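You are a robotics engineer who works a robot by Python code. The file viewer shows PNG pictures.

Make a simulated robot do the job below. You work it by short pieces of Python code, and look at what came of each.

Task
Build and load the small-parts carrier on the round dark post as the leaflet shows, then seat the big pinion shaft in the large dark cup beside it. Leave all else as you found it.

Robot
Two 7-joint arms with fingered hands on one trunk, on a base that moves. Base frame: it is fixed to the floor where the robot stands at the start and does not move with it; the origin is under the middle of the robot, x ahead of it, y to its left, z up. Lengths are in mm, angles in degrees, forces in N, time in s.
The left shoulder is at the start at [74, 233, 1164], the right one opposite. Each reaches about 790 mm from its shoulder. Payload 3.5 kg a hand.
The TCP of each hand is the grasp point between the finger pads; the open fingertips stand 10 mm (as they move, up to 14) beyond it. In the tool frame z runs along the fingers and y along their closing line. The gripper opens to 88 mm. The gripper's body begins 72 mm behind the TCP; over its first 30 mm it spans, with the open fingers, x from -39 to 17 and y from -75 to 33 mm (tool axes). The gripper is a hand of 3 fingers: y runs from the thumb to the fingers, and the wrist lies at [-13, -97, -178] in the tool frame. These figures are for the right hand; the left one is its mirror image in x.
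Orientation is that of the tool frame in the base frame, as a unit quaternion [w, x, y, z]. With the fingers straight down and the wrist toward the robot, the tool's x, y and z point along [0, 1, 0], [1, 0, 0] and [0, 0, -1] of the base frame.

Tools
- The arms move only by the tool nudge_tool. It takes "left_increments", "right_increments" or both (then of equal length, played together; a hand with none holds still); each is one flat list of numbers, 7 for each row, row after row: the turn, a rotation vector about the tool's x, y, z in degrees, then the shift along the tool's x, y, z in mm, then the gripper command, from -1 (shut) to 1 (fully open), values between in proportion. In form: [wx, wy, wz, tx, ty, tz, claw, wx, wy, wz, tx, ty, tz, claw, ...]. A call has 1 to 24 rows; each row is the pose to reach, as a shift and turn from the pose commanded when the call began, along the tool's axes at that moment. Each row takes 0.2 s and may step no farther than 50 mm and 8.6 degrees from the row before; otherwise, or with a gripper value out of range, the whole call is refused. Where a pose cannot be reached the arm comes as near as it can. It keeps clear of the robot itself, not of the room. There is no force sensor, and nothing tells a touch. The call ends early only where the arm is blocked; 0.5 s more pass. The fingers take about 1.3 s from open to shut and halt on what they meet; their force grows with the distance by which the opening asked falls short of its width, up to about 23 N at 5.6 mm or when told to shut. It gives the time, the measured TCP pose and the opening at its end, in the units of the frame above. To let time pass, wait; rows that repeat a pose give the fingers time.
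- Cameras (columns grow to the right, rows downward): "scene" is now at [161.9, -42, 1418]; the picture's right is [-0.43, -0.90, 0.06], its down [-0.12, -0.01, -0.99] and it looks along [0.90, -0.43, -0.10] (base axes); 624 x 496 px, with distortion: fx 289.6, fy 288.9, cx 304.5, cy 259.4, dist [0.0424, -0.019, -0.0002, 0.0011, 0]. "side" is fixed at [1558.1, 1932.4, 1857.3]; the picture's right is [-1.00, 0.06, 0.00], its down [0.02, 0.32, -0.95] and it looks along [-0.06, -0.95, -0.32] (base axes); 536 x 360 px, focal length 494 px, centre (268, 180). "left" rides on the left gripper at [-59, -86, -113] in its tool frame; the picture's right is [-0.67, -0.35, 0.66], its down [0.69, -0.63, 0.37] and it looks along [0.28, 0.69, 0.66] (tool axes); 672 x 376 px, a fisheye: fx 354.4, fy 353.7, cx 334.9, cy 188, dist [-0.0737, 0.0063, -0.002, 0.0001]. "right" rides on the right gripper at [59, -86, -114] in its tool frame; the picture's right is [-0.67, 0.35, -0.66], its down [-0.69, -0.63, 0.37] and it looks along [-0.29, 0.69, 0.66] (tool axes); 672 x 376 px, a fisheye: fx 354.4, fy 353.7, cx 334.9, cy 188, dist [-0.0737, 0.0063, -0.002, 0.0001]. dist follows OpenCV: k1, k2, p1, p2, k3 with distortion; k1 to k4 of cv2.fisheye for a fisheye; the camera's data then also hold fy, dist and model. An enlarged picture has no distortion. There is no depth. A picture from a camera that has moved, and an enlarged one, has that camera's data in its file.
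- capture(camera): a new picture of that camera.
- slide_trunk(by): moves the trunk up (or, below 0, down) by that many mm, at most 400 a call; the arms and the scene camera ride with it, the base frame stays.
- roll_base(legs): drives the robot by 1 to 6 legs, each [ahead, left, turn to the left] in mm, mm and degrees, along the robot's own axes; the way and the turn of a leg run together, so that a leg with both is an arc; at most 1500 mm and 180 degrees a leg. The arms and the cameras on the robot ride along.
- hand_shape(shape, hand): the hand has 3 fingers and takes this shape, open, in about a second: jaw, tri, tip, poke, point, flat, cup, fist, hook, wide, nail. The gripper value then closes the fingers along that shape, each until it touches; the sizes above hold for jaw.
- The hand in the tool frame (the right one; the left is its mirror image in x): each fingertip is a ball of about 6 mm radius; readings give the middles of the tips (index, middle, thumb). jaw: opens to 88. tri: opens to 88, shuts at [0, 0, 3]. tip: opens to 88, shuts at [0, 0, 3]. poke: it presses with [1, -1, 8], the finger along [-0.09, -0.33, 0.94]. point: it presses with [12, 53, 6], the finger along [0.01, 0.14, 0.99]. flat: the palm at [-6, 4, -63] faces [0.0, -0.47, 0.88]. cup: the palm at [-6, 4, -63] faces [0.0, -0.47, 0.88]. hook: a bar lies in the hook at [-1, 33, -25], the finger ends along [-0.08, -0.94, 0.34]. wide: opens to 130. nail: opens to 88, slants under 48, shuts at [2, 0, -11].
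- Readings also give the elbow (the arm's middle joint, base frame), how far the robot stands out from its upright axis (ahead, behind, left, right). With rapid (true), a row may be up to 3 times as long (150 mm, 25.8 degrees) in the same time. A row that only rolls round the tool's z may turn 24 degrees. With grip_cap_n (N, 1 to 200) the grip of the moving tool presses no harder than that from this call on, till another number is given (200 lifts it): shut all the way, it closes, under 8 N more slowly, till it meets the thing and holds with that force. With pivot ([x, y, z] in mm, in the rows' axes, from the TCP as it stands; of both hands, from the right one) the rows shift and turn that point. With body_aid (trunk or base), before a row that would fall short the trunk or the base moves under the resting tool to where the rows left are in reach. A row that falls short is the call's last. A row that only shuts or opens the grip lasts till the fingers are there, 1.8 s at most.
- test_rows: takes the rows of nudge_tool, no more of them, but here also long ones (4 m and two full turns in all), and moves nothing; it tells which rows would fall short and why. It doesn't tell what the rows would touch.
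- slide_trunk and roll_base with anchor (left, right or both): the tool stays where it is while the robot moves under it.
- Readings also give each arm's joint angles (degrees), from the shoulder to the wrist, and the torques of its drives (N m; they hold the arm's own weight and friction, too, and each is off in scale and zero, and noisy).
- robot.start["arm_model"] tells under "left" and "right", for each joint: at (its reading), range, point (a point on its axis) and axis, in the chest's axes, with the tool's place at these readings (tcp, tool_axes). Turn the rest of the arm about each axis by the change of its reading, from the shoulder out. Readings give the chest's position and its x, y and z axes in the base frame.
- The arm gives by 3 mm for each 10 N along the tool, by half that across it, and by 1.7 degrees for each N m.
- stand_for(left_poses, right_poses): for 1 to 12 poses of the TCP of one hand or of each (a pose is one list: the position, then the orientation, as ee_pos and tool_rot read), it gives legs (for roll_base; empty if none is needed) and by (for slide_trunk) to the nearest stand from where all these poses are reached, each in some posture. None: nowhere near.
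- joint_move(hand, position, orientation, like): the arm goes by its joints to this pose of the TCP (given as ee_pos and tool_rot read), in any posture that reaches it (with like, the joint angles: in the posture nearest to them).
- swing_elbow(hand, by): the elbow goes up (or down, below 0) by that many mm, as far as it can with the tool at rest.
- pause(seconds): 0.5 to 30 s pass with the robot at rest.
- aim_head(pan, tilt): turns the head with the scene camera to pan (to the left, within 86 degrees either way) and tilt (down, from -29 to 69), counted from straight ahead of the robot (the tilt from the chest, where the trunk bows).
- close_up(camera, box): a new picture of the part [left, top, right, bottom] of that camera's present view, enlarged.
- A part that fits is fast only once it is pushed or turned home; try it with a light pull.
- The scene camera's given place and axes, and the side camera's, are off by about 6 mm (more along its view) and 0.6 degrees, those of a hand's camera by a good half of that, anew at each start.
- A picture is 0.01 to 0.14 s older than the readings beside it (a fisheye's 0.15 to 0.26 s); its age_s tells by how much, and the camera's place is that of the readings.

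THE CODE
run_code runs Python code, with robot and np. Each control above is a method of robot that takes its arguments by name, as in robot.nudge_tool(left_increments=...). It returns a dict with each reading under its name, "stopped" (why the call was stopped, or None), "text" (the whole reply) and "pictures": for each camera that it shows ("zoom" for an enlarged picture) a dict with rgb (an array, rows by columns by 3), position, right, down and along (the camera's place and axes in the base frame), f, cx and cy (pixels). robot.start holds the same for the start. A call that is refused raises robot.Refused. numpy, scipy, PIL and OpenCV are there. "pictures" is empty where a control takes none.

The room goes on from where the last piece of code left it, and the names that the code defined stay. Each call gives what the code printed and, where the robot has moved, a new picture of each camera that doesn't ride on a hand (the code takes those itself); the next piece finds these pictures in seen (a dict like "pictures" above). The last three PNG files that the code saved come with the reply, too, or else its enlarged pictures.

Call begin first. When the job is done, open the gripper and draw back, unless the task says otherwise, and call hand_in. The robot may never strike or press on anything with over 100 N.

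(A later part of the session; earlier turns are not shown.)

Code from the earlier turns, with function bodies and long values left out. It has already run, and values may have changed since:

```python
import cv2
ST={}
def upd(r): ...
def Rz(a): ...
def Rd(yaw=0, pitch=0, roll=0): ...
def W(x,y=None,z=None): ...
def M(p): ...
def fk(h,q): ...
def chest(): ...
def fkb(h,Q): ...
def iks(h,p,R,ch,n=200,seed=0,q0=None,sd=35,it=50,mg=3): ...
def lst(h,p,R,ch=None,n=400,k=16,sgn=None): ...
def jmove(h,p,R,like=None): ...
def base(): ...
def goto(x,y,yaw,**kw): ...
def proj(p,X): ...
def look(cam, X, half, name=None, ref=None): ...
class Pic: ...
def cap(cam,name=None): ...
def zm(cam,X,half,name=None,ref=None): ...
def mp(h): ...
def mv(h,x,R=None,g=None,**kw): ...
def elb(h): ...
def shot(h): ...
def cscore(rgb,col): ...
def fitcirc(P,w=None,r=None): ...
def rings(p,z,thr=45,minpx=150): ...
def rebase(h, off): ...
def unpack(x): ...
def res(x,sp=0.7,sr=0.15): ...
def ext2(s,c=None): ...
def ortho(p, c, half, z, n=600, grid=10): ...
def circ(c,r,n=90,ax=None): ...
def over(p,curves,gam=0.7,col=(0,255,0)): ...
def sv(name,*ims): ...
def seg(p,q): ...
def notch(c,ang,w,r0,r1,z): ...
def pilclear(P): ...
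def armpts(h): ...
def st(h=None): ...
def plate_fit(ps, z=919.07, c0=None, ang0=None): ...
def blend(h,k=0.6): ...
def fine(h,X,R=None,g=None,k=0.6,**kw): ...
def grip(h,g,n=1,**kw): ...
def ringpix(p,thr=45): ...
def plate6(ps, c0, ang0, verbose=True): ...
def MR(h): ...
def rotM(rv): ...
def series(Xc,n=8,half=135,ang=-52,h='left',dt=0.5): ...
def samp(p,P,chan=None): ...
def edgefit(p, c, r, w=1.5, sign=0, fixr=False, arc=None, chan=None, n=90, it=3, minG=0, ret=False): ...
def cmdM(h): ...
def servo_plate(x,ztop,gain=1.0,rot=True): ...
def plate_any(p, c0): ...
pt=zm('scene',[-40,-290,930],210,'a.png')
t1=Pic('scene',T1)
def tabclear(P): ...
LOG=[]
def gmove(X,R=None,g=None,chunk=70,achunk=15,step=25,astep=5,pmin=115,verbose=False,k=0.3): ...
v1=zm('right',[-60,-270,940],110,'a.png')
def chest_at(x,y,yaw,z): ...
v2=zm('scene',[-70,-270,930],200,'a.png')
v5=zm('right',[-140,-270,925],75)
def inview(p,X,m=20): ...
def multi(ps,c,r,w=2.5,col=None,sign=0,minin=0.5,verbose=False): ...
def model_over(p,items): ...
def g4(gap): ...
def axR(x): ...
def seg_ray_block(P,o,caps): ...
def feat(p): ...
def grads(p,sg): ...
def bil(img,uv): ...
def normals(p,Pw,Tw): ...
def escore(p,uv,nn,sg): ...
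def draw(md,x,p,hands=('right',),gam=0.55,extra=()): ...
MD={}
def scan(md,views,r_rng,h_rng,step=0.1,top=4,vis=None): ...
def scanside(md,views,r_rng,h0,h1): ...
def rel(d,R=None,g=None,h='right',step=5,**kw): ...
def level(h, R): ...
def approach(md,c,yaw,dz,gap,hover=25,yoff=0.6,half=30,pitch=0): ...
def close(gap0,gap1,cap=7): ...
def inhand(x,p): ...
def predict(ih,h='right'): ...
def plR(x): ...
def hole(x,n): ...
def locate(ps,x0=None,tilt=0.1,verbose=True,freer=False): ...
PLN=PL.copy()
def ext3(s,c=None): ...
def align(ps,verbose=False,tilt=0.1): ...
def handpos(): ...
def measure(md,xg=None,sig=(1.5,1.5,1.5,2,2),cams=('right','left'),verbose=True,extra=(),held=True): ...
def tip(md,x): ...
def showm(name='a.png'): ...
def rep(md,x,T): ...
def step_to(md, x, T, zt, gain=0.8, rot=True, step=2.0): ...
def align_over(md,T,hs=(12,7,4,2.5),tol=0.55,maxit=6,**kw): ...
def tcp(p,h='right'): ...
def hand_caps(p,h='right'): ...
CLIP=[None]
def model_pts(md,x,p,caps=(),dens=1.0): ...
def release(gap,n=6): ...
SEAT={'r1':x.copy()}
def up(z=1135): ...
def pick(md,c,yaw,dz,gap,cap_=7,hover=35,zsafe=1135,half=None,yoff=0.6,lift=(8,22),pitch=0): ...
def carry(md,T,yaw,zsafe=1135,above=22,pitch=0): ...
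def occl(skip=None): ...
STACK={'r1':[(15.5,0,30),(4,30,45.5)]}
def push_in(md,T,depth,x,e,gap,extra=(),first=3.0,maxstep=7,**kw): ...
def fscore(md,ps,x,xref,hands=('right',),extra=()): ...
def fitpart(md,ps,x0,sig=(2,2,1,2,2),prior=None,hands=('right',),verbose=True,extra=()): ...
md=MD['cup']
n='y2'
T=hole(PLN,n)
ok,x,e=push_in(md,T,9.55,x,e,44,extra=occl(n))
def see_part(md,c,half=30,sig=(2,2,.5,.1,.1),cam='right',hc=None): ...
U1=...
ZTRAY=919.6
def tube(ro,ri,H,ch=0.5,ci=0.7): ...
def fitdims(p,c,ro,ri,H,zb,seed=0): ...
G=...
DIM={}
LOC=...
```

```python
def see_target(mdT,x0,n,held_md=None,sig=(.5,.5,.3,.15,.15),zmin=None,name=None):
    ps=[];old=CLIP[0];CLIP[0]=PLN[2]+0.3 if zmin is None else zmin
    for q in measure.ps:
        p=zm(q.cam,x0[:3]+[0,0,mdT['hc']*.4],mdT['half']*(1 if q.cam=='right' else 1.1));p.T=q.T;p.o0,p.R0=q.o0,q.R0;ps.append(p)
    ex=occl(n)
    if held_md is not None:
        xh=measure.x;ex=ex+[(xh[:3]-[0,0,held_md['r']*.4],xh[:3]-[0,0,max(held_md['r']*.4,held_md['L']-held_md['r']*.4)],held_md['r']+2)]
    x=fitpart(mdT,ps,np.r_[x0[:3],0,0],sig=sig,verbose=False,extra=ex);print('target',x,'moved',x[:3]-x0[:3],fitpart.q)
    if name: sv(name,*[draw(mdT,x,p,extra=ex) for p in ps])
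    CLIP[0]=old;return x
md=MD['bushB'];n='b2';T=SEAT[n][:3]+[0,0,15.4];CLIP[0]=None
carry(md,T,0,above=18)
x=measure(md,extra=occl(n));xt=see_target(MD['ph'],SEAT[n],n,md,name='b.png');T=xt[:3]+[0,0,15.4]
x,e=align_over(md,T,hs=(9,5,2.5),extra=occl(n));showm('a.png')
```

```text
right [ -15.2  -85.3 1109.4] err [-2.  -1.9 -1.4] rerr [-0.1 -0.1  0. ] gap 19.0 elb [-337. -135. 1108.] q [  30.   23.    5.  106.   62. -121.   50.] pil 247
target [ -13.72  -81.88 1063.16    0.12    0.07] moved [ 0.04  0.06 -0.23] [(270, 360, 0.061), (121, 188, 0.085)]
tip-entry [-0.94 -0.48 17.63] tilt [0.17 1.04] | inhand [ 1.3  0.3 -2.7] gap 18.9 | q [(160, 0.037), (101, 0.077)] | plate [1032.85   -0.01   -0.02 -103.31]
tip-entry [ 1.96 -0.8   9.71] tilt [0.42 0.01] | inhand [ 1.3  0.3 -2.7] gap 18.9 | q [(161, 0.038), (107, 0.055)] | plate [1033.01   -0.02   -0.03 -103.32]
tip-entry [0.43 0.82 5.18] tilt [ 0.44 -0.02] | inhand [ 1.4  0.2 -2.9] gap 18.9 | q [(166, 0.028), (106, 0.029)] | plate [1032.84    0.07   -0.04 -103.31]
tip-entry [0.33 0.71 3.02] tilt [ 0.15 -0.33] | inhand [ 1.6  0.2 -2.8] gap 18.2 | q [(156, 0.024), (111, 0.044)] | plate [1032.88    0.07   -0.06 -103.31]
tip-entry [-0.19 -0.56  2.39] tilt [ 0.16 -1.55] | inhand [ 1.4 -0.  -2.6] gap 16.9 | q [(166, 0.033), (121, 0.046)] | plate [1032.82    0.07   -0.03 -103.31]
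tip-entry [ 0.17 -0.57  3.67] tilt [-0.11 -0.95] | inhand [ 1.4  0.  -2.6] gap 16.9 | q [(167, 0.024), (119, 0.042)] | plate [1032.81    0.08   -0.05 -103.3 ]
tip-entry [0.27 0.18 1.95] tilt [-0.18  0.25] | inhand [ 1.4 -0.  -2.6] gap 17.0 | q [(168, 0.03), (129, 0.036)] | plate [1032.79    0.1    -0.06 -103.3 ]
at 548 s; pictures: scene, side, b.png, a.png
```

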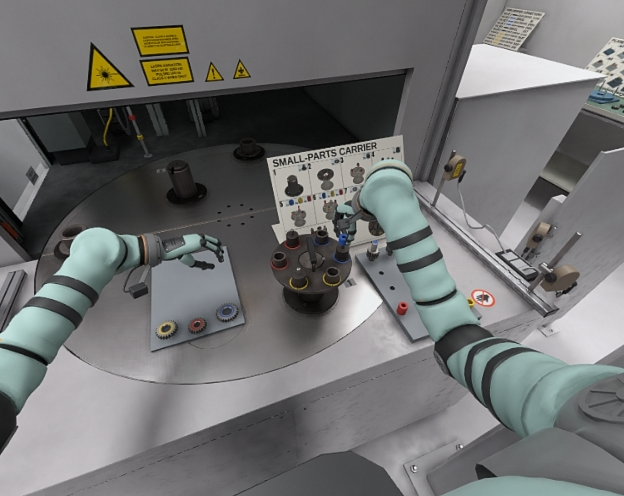

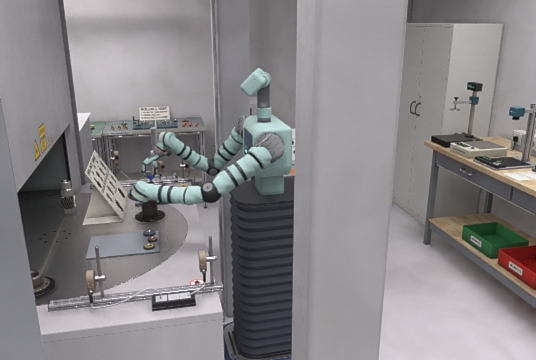

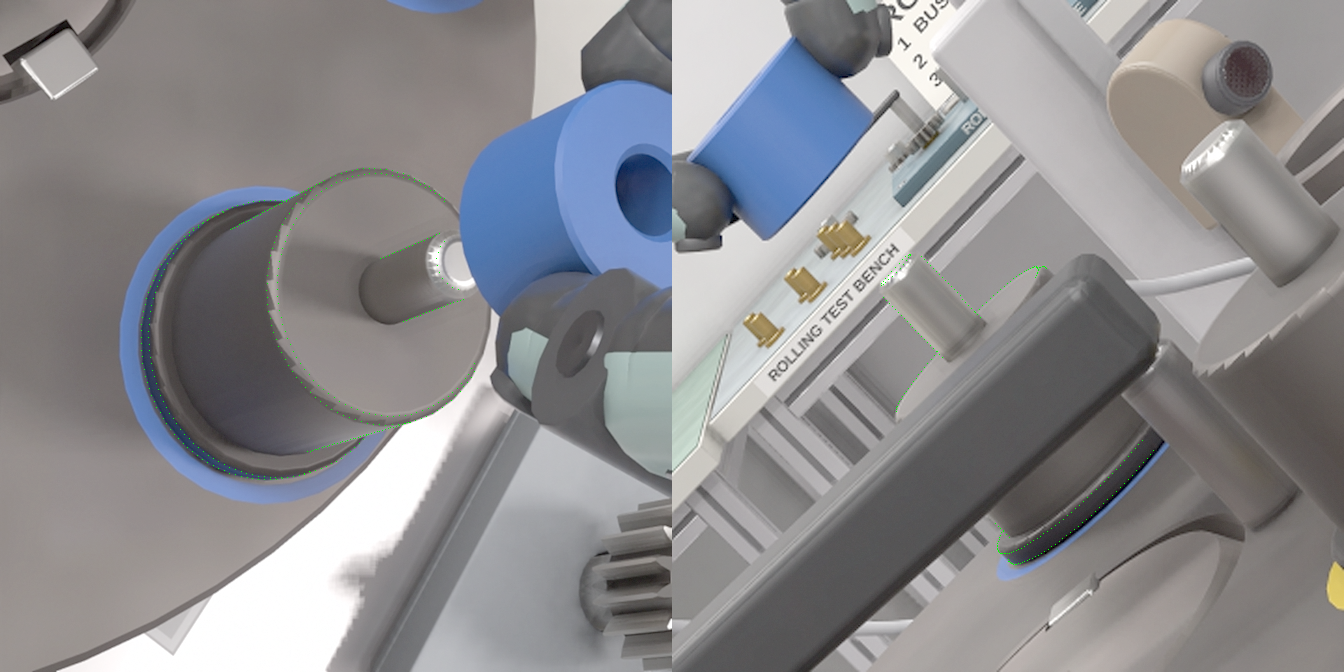

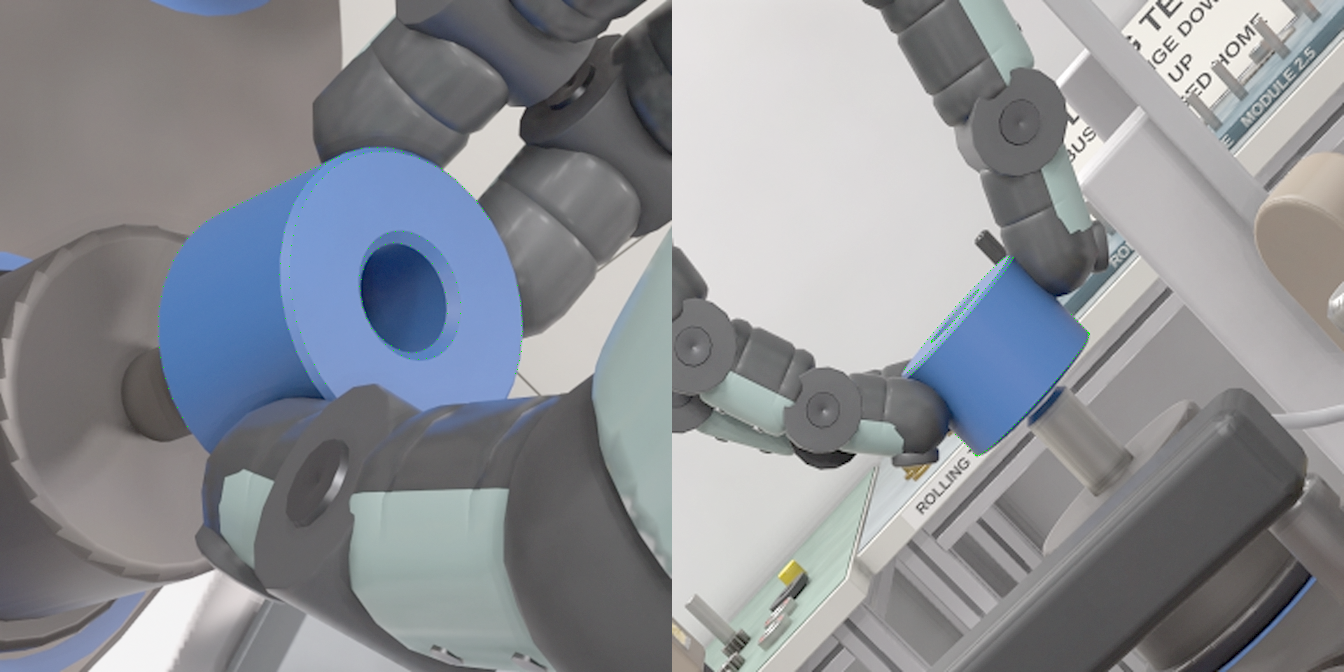

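```python
ok,x,e=push_in(md,T,15.3,x,e,36,extra=occl(n))
TOP={}
if ok: TOP[n]=x.copy();STACK[n]=[(15.5,0,30),(md['r'],30,47)];up()
```

```text
tip-entry [-0.14 -0.23 -3.25] tilt [0.14 0.27] | inhand [ 1.4 -0.  -2.6] gap 17.6 | q [(159, 0.025), (125, 0.029)] | plate [1032.86    0.08   -0.07 -103.31]
tip-entry [  0.49  -0.17 -10.09] tilt [-0.77  0.92] | inhand [ 1.6  0.  -2.9] gap 18.0 | q [(154, 0.025), (135, 0.043)] | plate [1032.82    0.09   -0.05 -103.3 ]
tip-entry [  0.09   0.95 -14.8 ] tilt [-1.37  1.82] | inhand [ 1.5  0.1 -3.1] gap 18.8 | q [(153, 0.026), (135, 0.031)] | plate [1032.86    0.09   -0.05 -103.3 ]
tip-entry [  0.17   0.21 -15.43] tilt [-0.03 -0.  ] | inhand [ 1.5  0.1 -3.1] gap 36.0 | q [(233, 0.024), (162, 0.037)] | plate [1032.85    0.09   -0.06 -103.29]
at 558 s; pictures: scene, side, a.png
```

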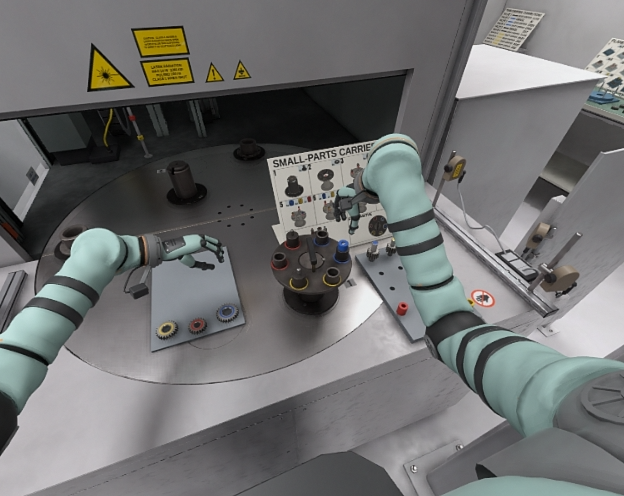

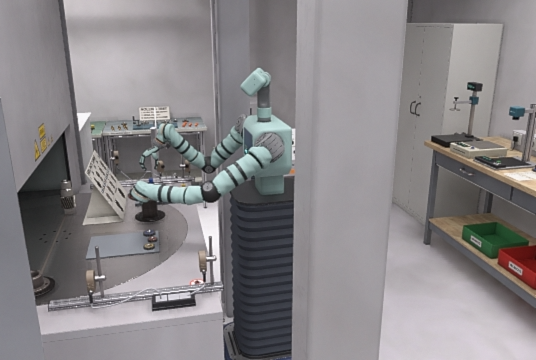

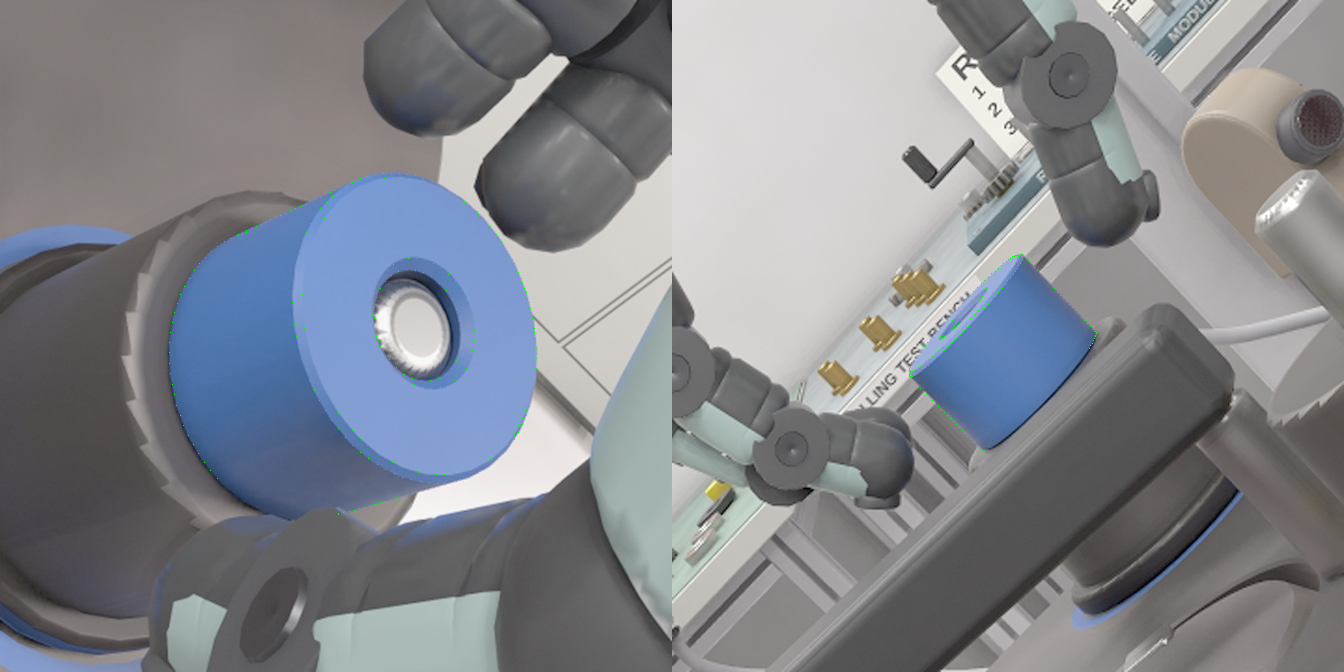

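```python
def to_tray(yaw): gmove([-90,-200,1135],Rd(yaw))
to_tray(-25)
pick(MD['bushR'],LOC['bushR'],-35,-3.5,30,cap_=5,zsafe=1030,hover=30,yoff=1.0)
print(min(l[2] for l in LOG[-8:]))
md=MD['bushR'];n='r1';T=SEAT[n][:3]+[0,0,15.4];CLIP[0]=None
```

```text
fit [-134.39 -345.28  936.24    0.03    0.05] score 136 [(157, 168, 0.041)]
to go [  0.3   -0.11 -28.73]
fit [-134.71 -344.63  936.22    0.02    0.01] score 159 [(189, 202, 0.059)]
to go [-0.15 -0.26 -0.95]
right [-134.2 -343.5  934.1] err [ 0.2  0.6 -0.3] rerr [-0.   0.1  0. ] gap 28.4 elb [-486. -182. 1077.] q [  1.  29.  23.  91.  40. -79.  38.] pil 130
gap 11.4 [[7.7, 11.0, 2.9], [-7.4, 9.8, 2.7], [0.7, -11.4, 2.4]]
fit [-136.07 -343.41  936.03    1.11    0.11] score 67 [(97, 100, 0.037)]
in hand (array([-0.03, -0.69, -2.25]), array([-0.02,  0.01, -1.  ]))
11.3 [[6.5, 9.6, 2.9], [-8.6, 9.9, 2.9], [-0.1, -12.4, 1.9]]
fit [-136.46 -346.06  966.86    1.01    0.17] score 87 [(92, 97, 0.024)]
in hand (array([-0.07, -0.08, -2.15]), array([-0.01,  0.01, -1.  ]))
124.04680778050921
at 574 s; pictures: scene, side, a.png
```

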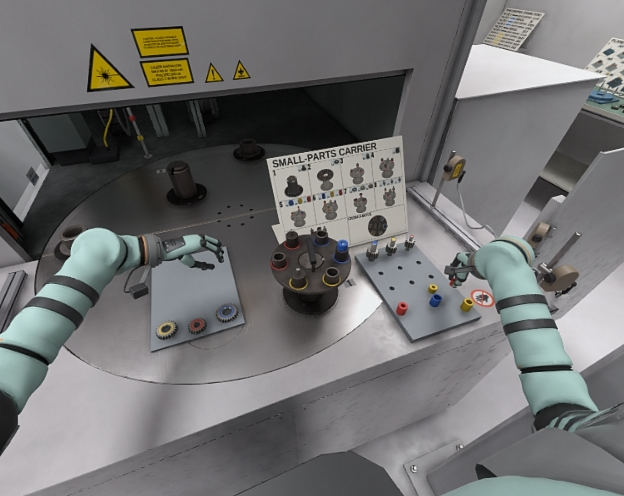

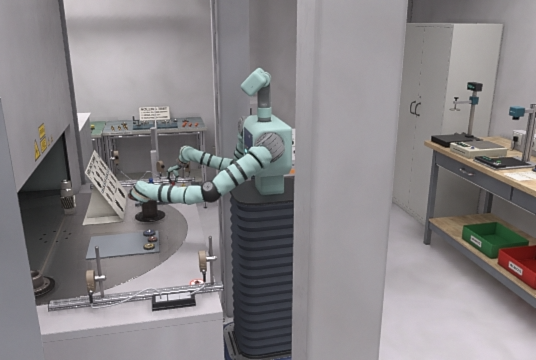

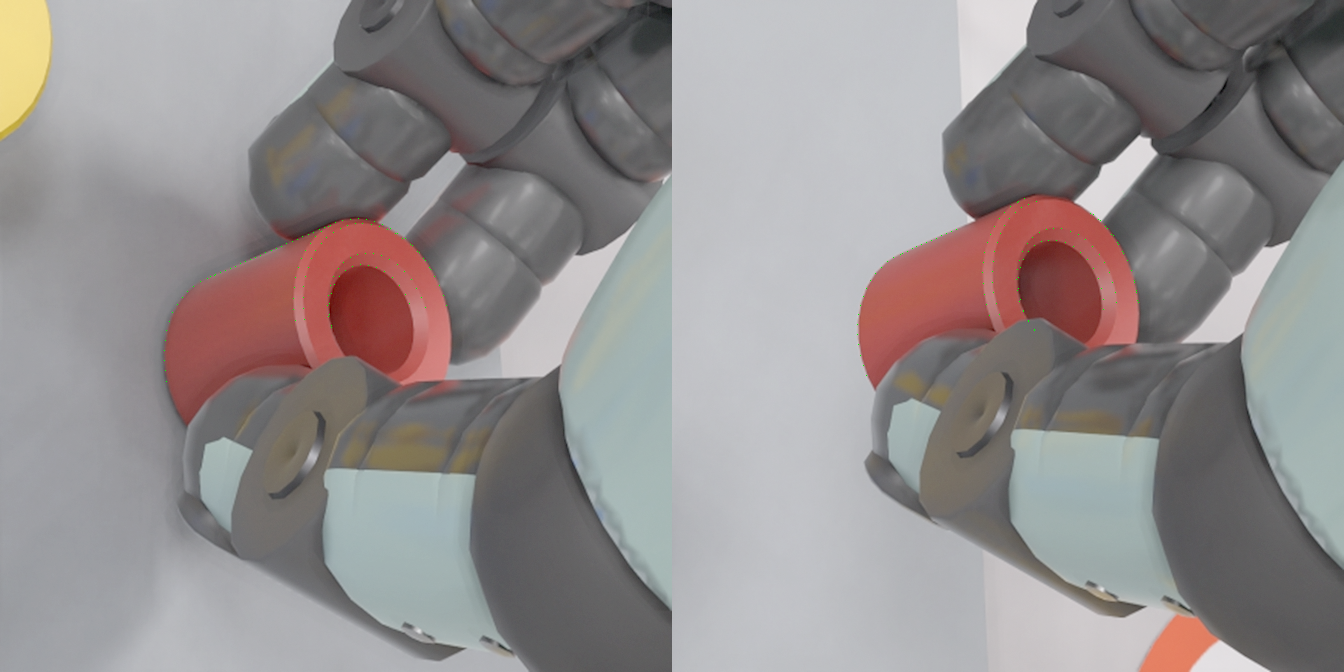

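```python
carry(md,T,0,above=18)
x=measure(md,extra=occl(n));xt=see_target(MD['ph'],SEAT[n],n,md);T=xt[:3]+[0,0,15.4]
x,e=align_over(md,T,hs=(9,5,2.5),extra=occl(n));showm('a.png')
```

```text
right [  76.3   13.1 1113.2] err [ 0.1 -0.6  1.5] rerr [ 0.4  0.  -0.1] gap 10.3 elb [-262.  -93. 1165.] q [  47.   20.  -12.   82.   52. -105.   55.] pil 302
target [  76.01   13.72 1063.3     0.      0.08] moved [ 0.02 -0.03 -0.16] [(331, 413, 0.064), (257, 378, 0.079)]
tip-entry [-1.53  0.86 19.57] tilt [0.56 1.48] | inhand [ 0.3 -0.  -1.8] gap 10.3 | q [(93, 0.039), (89, 0.081)] | plate [1032.97   -0.02   -0.02 -103.32]
tip-entry [ 1.18 -1.92  7.82] tilt [-1.11 -0.96] | inhand [ 0.4  0.  -2. ] gap 11.1 | q [(104, 0.036), (82, 0.043)] | plate [1033.     -0.02   -0.02 -103.32]
tip-entry [-0.19 -0.38  4.76] tilt [-0.06 -0.33] | inhand [ 0.3  0.  -2. ] gap 11.1 | q [(106, 0.038), (92, 0.044)] | plate [1032.94   -0.02   -0.02 -103.32]
tip-entry [ 0.04 -0.03  2.53] tilt [ 0.04 -0.5 ] | inhand [ 0.3  0.1 -2. ] gap 11.1 | q [(104, 0.026), (86, 0.042)] | plate [1032.98   -0.03   -0.02 -103.32]
at 591 s; pictures: scene, side, a.png
```

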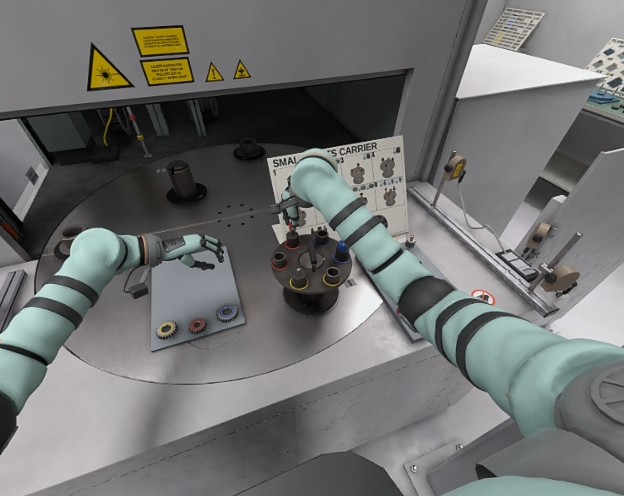

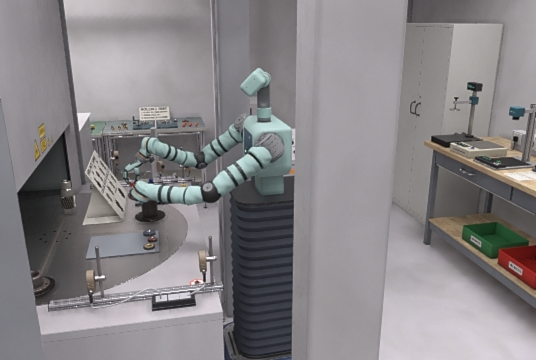

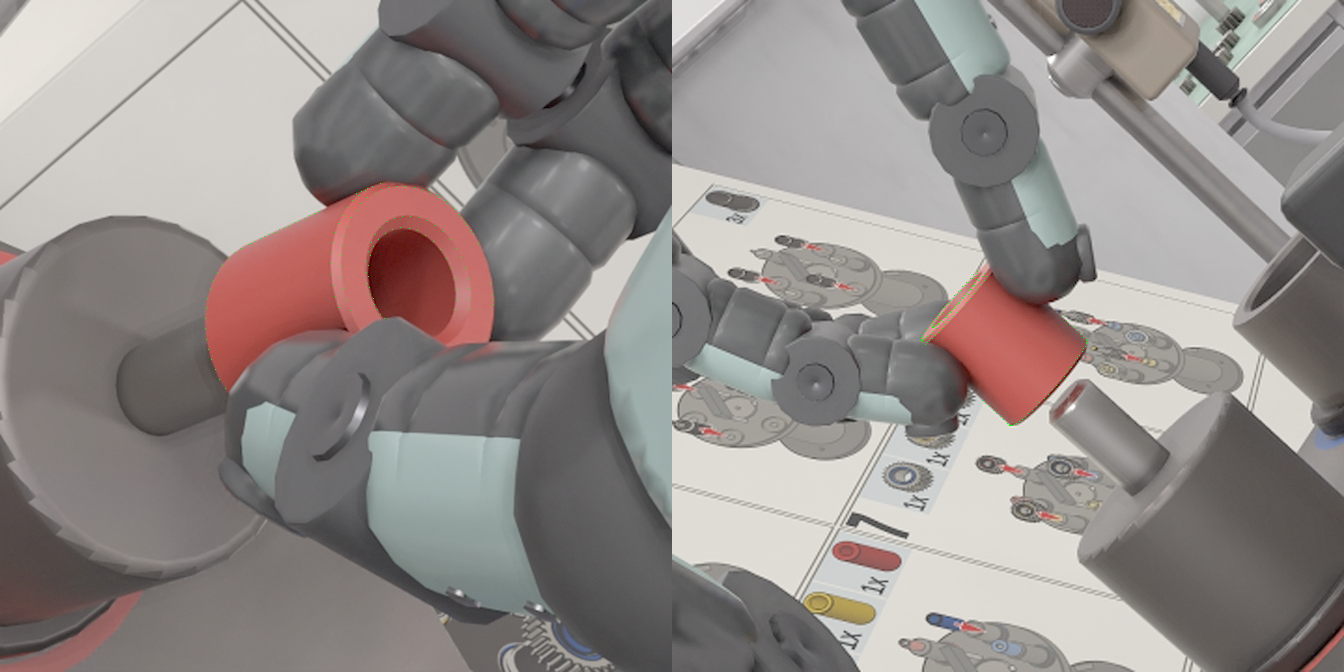

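```python
ok,x,e=push_in(md,T,15.3,x,e,30,extra=occl(n));showm('b.png')
if ok:
    TOP[n]=x.copy();STACK[n]=[(15.5,0,30),(md['r'],30,47)];up()
    to_tray(-45)
    pick(MD['bushY'],LOC['bushY'],-82,-3.5,33,cap_=5,zsafe=1060,hover=30,yoff=0.8);st('right')
    print(min(l[2] for l in LOG[-8:]))
```

```text
tip-entry [-0.42  0.55 -2.41] tilt [-0.79  0.24] | inhand [ 0.6  0.4 -2.2] gap 11.0 | q [(86, 0.022), (80, 0.044)] | plate [1032.82    0.04    0.05 -103.31]
tip-entry [  0.01  -0.56 -11.26] tilt [-0.47 -0.08] | inhand [ 0.2  0.2 -1.5] gap 8.0 | q [(81, 0.024), (84, 0.033)] | plate [1032.82    0.05    0.06 -103.32]
tip-entry [  0.16  -0.35 -14.05] tilt [-1.47  0.59] | inhand [ 0.3  0.1 -1.7] gap 9.2 | q [(93, 0.041), (96, 0.031)] | plate [1032.82    0.04    0.06 -103.32]
tip-entry [  0.51  -0.21 -15.42] tilt [-1.13  0.53] | inhand [ 0.2  0.1 -1.9] gap 9.2 | q [(94, 0.036), (92, 0.04)] | plate [1032.81    0.01    0.06 -103.32]
tip-entry [  0.31   0.16 -15.55] tilt [0.08 0.07] | inhand [ 0.2  0.1 -1.9] gap 30.9 | q [(183, 0.036), (147, 0.044)] | plate [1032.84    0.      0.07 -103.32]
fit [-117.94 -307.71  936.29    0.03   -0.04] score 157 [(192, 202, 0.039)]
to go [  0.77  -1.16 -31.17]
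fit [-116.53 -307.09  936.26    0.01   -0.01] score 181 [(222, 234, 0.04)]
to go [-0.33 -0.24  0.06]
right [-116.2 -305.   932.6] err [0.8 1.5 0.7] rerr [ 0.1 -0.5 -0.2] gap 32.2 elb [-430. -180. 1083.] q [  11.   30.    6.   87.   29. -112.  111.] pil 179
gap 11.9 [[6.9, 12.2, 4.1], [-6.1, 12.1, 4.3], [0.3, -15.1, 2.8]]
fit [-116.55 -305.16  936.28    0.32   -0.11] score 100 [(141, 148, 0.037)]
in hand (array([-0.01, -0.91, -3.16]), array([ 0.,  0., -1.]))
12.7 [[6.9, 12.2, 4.1], [-7.0, 11.7, 3.9], [1.6, -14.8, 2.7]]
fit [-118.51 -306.16  965.81    1.8     0.04] score 106 [(117, 124, 0.024)]
in hand (array([-0.26, -0.65, -2.6 ]), array([ 0.  ,  0.03, -1.  ]))
right [-117.3 -306.3  962.1] err [-0.3  0.2  0.2] rerr [ 0.1 -0.5 -0.2] gap 12.7 elb [-427. -178. 1085.] q [  12.   29.   10.   92.   31. -118.  110.] pil 183
185.06312375016608
at 622 s; pictures: scene, side, b.png, a.png
```

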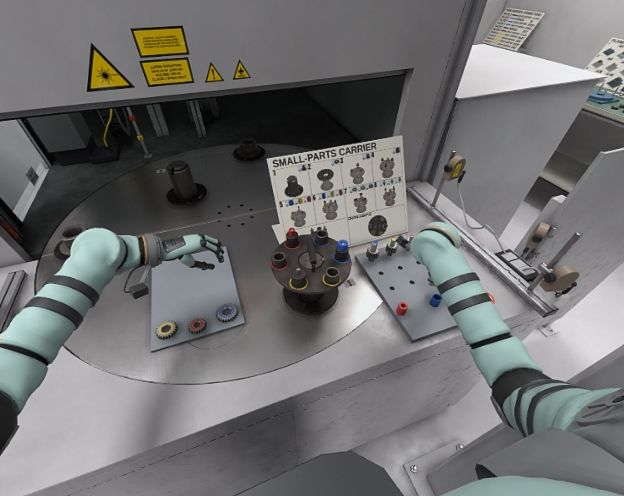

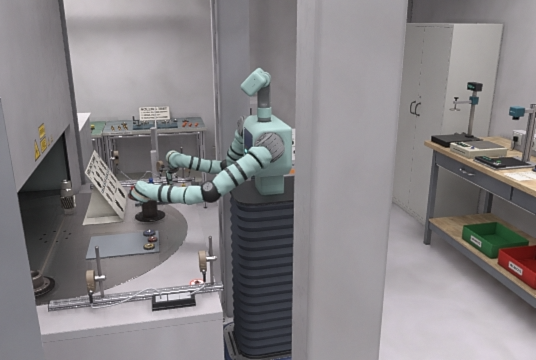

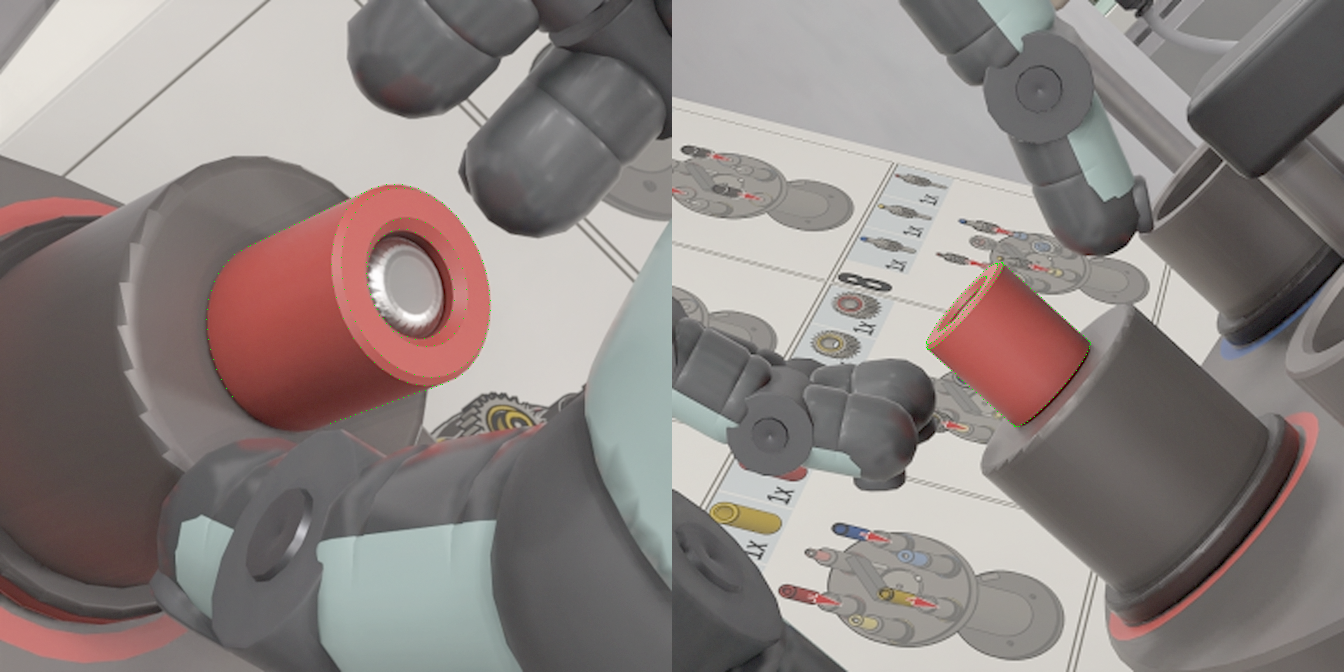

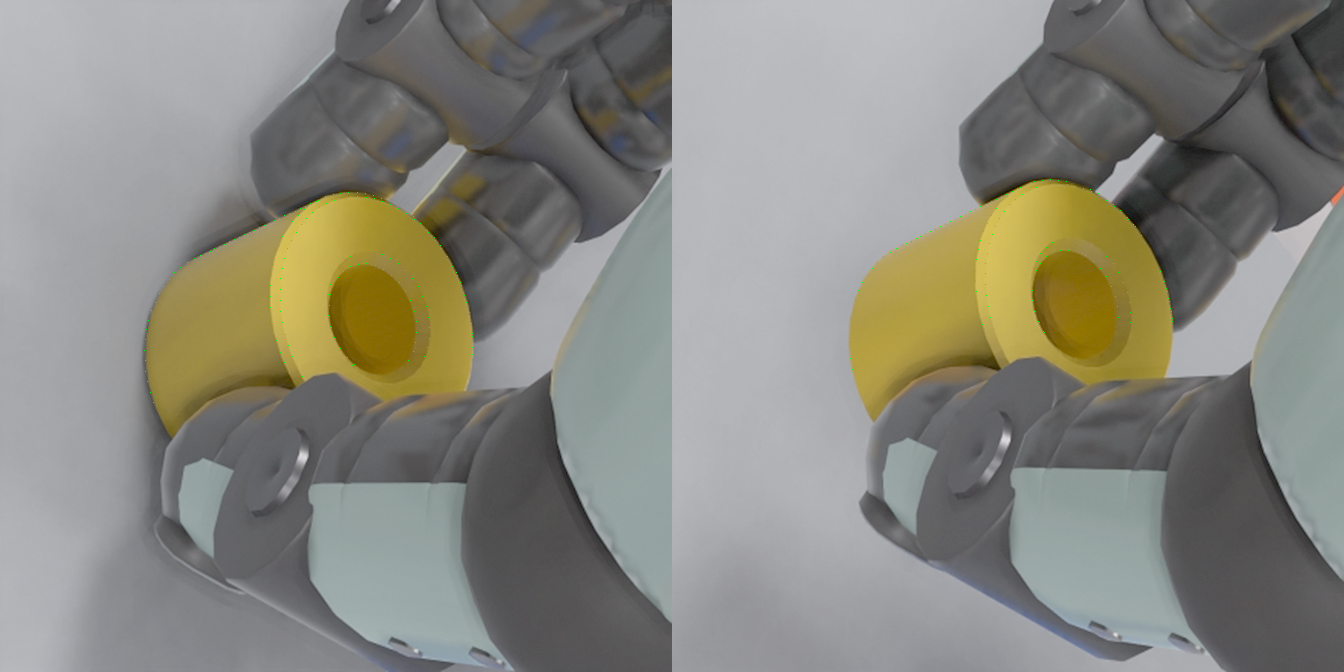

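```python
gmove([-110,-290,1030],Rd(-40),step=15)
md=MD['bushY'];n='y1';T=SEAT[n][:3]+[0,0,15.4];CLIP[0]=None
carry(md,T,0,above=18)
x=measure(md,extra=occl(n));xt=see_target(MD['ph'],SEAT[n],n,md);T=xt[:3]+[0,0,15.4]
x,e=align_over(md,T,hs=(9,5,2.5),extra=occl(n));showm('b.png')
if np.hypot(*e[:2])<0.7 and np.hypot(*x[3:])<2:
    ok,x,e=push_in(md,T,15.3,x,e,33,extra=occl(n))
    if ok: TOP[n]=x.copy();STACK[n]=[(15.5,0,30),(md['r'],30,47)];up()
```

```text
right [ -51.1   44.1 1110.9] err [-0.5  0.1  0.2] rerr [-0.  -0.2 -0.1] gap 12.9 elb [-330.  -88. 1096.] q [  31.   15.  -12.  116.   59. -132.   74.] pil 293
target [ -51.93   43.73 1063.2     0.43    0.45] moved [-0.15  0.06  0.26] [(249, 376, 0.092), (215, 379, 0.099)]
tip-entry [-0.44 -0.22 18.37] tilt [ 0.43 -0.23] | inhand [ 0.1 -0.7 -3. ] gap 12.9 | q [(128, 0.033), (98, 0.053)] | plate [1032.96   -0.02   -0.03 -103.31]
tip-entry [-0.22  1.31  9.35] tilt [ 0.24 -0.25] | inhand [ 0.1 -0.7 -3. ] gap 12.9 | q [(128, 0.037), (105, 0.039)] | plate [1032.93   -0.02   -0.04 -103.3 ]
tip-entry [0.04 0.31 4.2 ] tilt [ 0.28 -0.27] | inhand [ 0.2 -0.7 -3. ] gap 12.9 | q [(126, 0.023), (111, 0.035)] | plate [1032.91   -0.02   -0.03 -103.31]
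tip-entry [-0.52  0.17  2.97] tilt [ 0.28 -0.25] | inhand [ 0.1 -0.7 -3. ] gap 12.9 | q [(128, 0.039), (116, 0.039)] | plate [1032.91   -0.02   -0.03 -103.31]
tip-entry [ 0.33 -0.07 -1.46] tilt [1.1  1.12] | inhand [ 0.  -0.6 -3.4] gap 12.9 | q [(122, 0.026), (117, 0.024)] | plate [1032.83   -0.01   -0.02 -103.31]
tip-entry [-0.26  0.02 -9.98] tilt [1.38 2.45] | inhand [ 0.4 -0.1 -3.4] gap 13.8 | q [(126, 0.026), (124, 0.025)] | plate [1032.91    0.     -0.06 -103.31]
tip-entry [  0.12   0.18 -15.38] tilt [0.5  0.76] | inhand [ 0.5 -0.4 -2.9] gap 12.7 | q [(127, 0.037), (137, 0.022)] | plate [1032.79    0.12   -0.09 -103.32]
tip-entry [  0.17   0.3  -15.52] tilt [-0.04  0.08] | inhand [ 0.5 -0.4 -2.9] gap 30.2 | q [(202, 0.025), (191, 0.022)] | plate [1032.87    0.03   -0.11 -103.32]
at 652 s; pictures: scene, side, b.png, a.png
```

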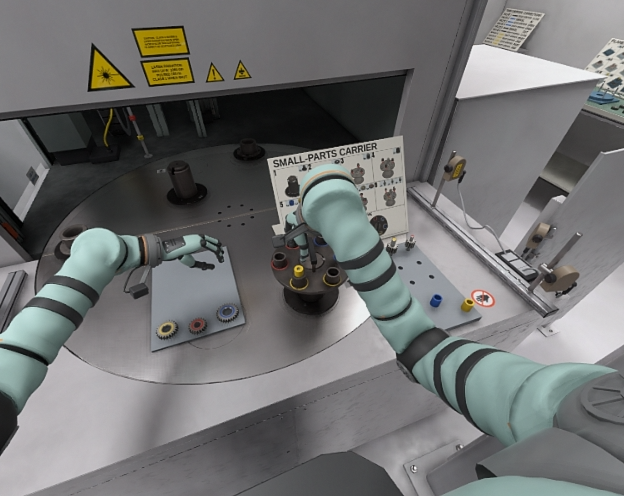

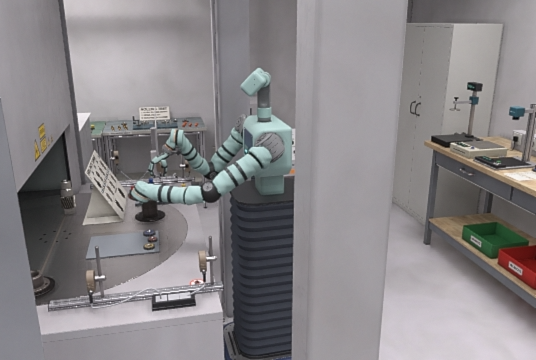

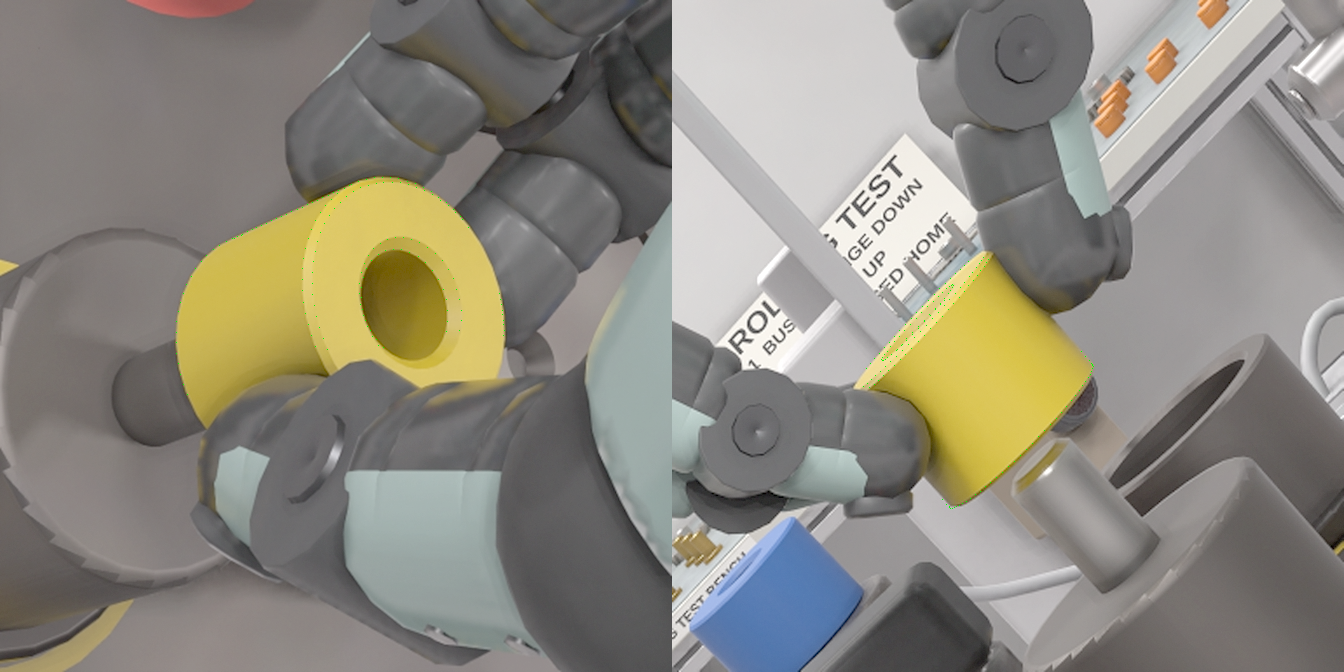

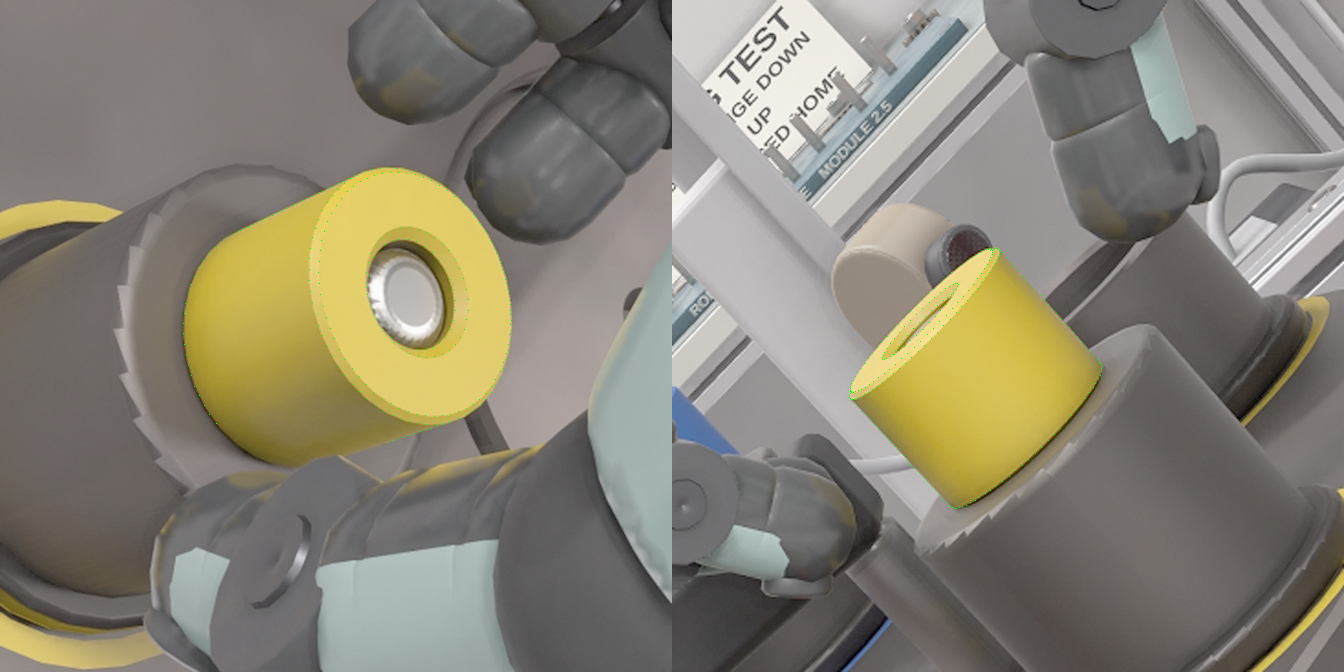

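```python
LOC['slvY']=[-193,-347.2,947.6];MD['slvY']=tube(11.2,6.4,28)
for k_ in('slvR','slvY','slvB'): MD[k_]['half']=27;MD[k_]['phalf']=27
to_tray(-30)
pick(MD['slvB'],LOC['slvB'],-35,-2,36,cap_=5,zsafe=1060,hover=25,yoff=0.7)
print(min(l[2] for l in LOG[-8:]))
md=MD['slvB'];n='b1';T=SEAT[n][:3].copy();CLIP[0]=None
carry(md,T,0,above=22)
x=measure(md,extra=occl(n));xt=see_target(MD['cup'],SEAT[n],n,md,name='c.png');T=xt[:3].copy();CLIP[0]=T[2]+0.3
x,e=align_over(md,T,hs=(10,5,2.5),extra=occl(n));showm('b.png')
```

```text
fit [-154.81 -285.5   947.24    0.14   -0.03] score 211 [(251, 266, 0.027)]
to go [  0.22   0.3  -25.45]
fit [-153.09 -285.28  947.21    0.06    0.03] score 201 [(281, 294, 0.039)]
to go [-1.52 -0.4  -0.24]
fit [-154.19 -285.83  947.16    0.03    0.04] score 235 [(289, 309, 0.041)]
to go [0.09 0.06 0.17]
right [-155.5 -284.1  945.6] err [0.8 0.  0.6] rerr [ 0.2 -0.2 -0.3] gap 33.7 elb [-520. -177. 1067.] q [ -5.  27.  18. 105.  38. -86.  51.] pil 156
gap 17.0 [[7.2, 14.0, 2.6], [-6.5, 13.8, 4.5], [0.2, -16.3, 2.0]]
fit [-155.54 -284.86  947.44    0.8    -0.28] score 143 [(202, 208, 0.041)]
in hand (array([ 0.08, -0.79, -2.45]), array([-0.01,  0.01, -1.  ]))
17.7 [[7.2, 14.0, 2.6], [-7.3, 14.0, 3.5], [-0.2, -14.6, 1.9]]
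fit [-155.79 -284.6   976.13    0.92   -0.16] score 156 [(187, 194, 0.022)]
in hand (array([ 0.05, -0.25, -1.95]), array([-0.01,  0.01, -1.  ]))
147.1869562840193
right [  58.   -63.1 1105.6] err [-1.7 -2.4  0.4] rerr [-0.2 -0.1  0. ] gap 15.6 elb [-290. -141. 1156.] q [  41.   28.   -7.   87.   57. -104.   49.] pil 257
target [  59.31  -60.48 1056.89   -0.05   -0.09] moved [ 0.1  -0.16 -0.25] [(215, 275, 0.07), (124, 163, 0.057)]
tip-entry [-1.21 -1.21 21.61] tilt [-1.16  1.77] | inhand [ 0.3  0.3 -1.3] gap 15.6 | q [(183, 0.045), (172, 0.061)] | plate [1032.91   -0.02   -0.02 -103.32]
tip-entry [-0.84 -0.99 10.08] tilt [0.39 0.88] | inhand [ 0.5 -0.2 -1.8] gap 17.2 | q [(178, 0.034), (141, 0.06)] | plate [1032.78    0.06    0.03 -103.3 ]
tip-entry [0.3  0.41 4.51] tilt [0.01 0.11] | inhand [ 0.4 -0.1 -1.7] gap 17.2 | q [(177, 0.042), (144, 0.063)] | plate [1032.8     0.05    0.03 -103.3 ]
tip-entry [-0.62 -0.46  2.6 ] tilt [0.14 0.04] | inhand [ 0.4 -0.1 -1.7] gap 17.2 | q [(179, 0.042), (159, 0.06)] | plate [1032.78    0.06    0.03 -103.31]
tip-entry [0.36 0.03 2.69] tilt [ 0.12 -1.1 ] | inhand [-0.  -0.5 -1.6] gap 15.8 | q [(194, 0.025), (155, 0.05)] | plate [1032.87    0.05    0.02 -103.3 ]
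at 687 s; pictures: scene, side, a.png, c.png, b.png
```

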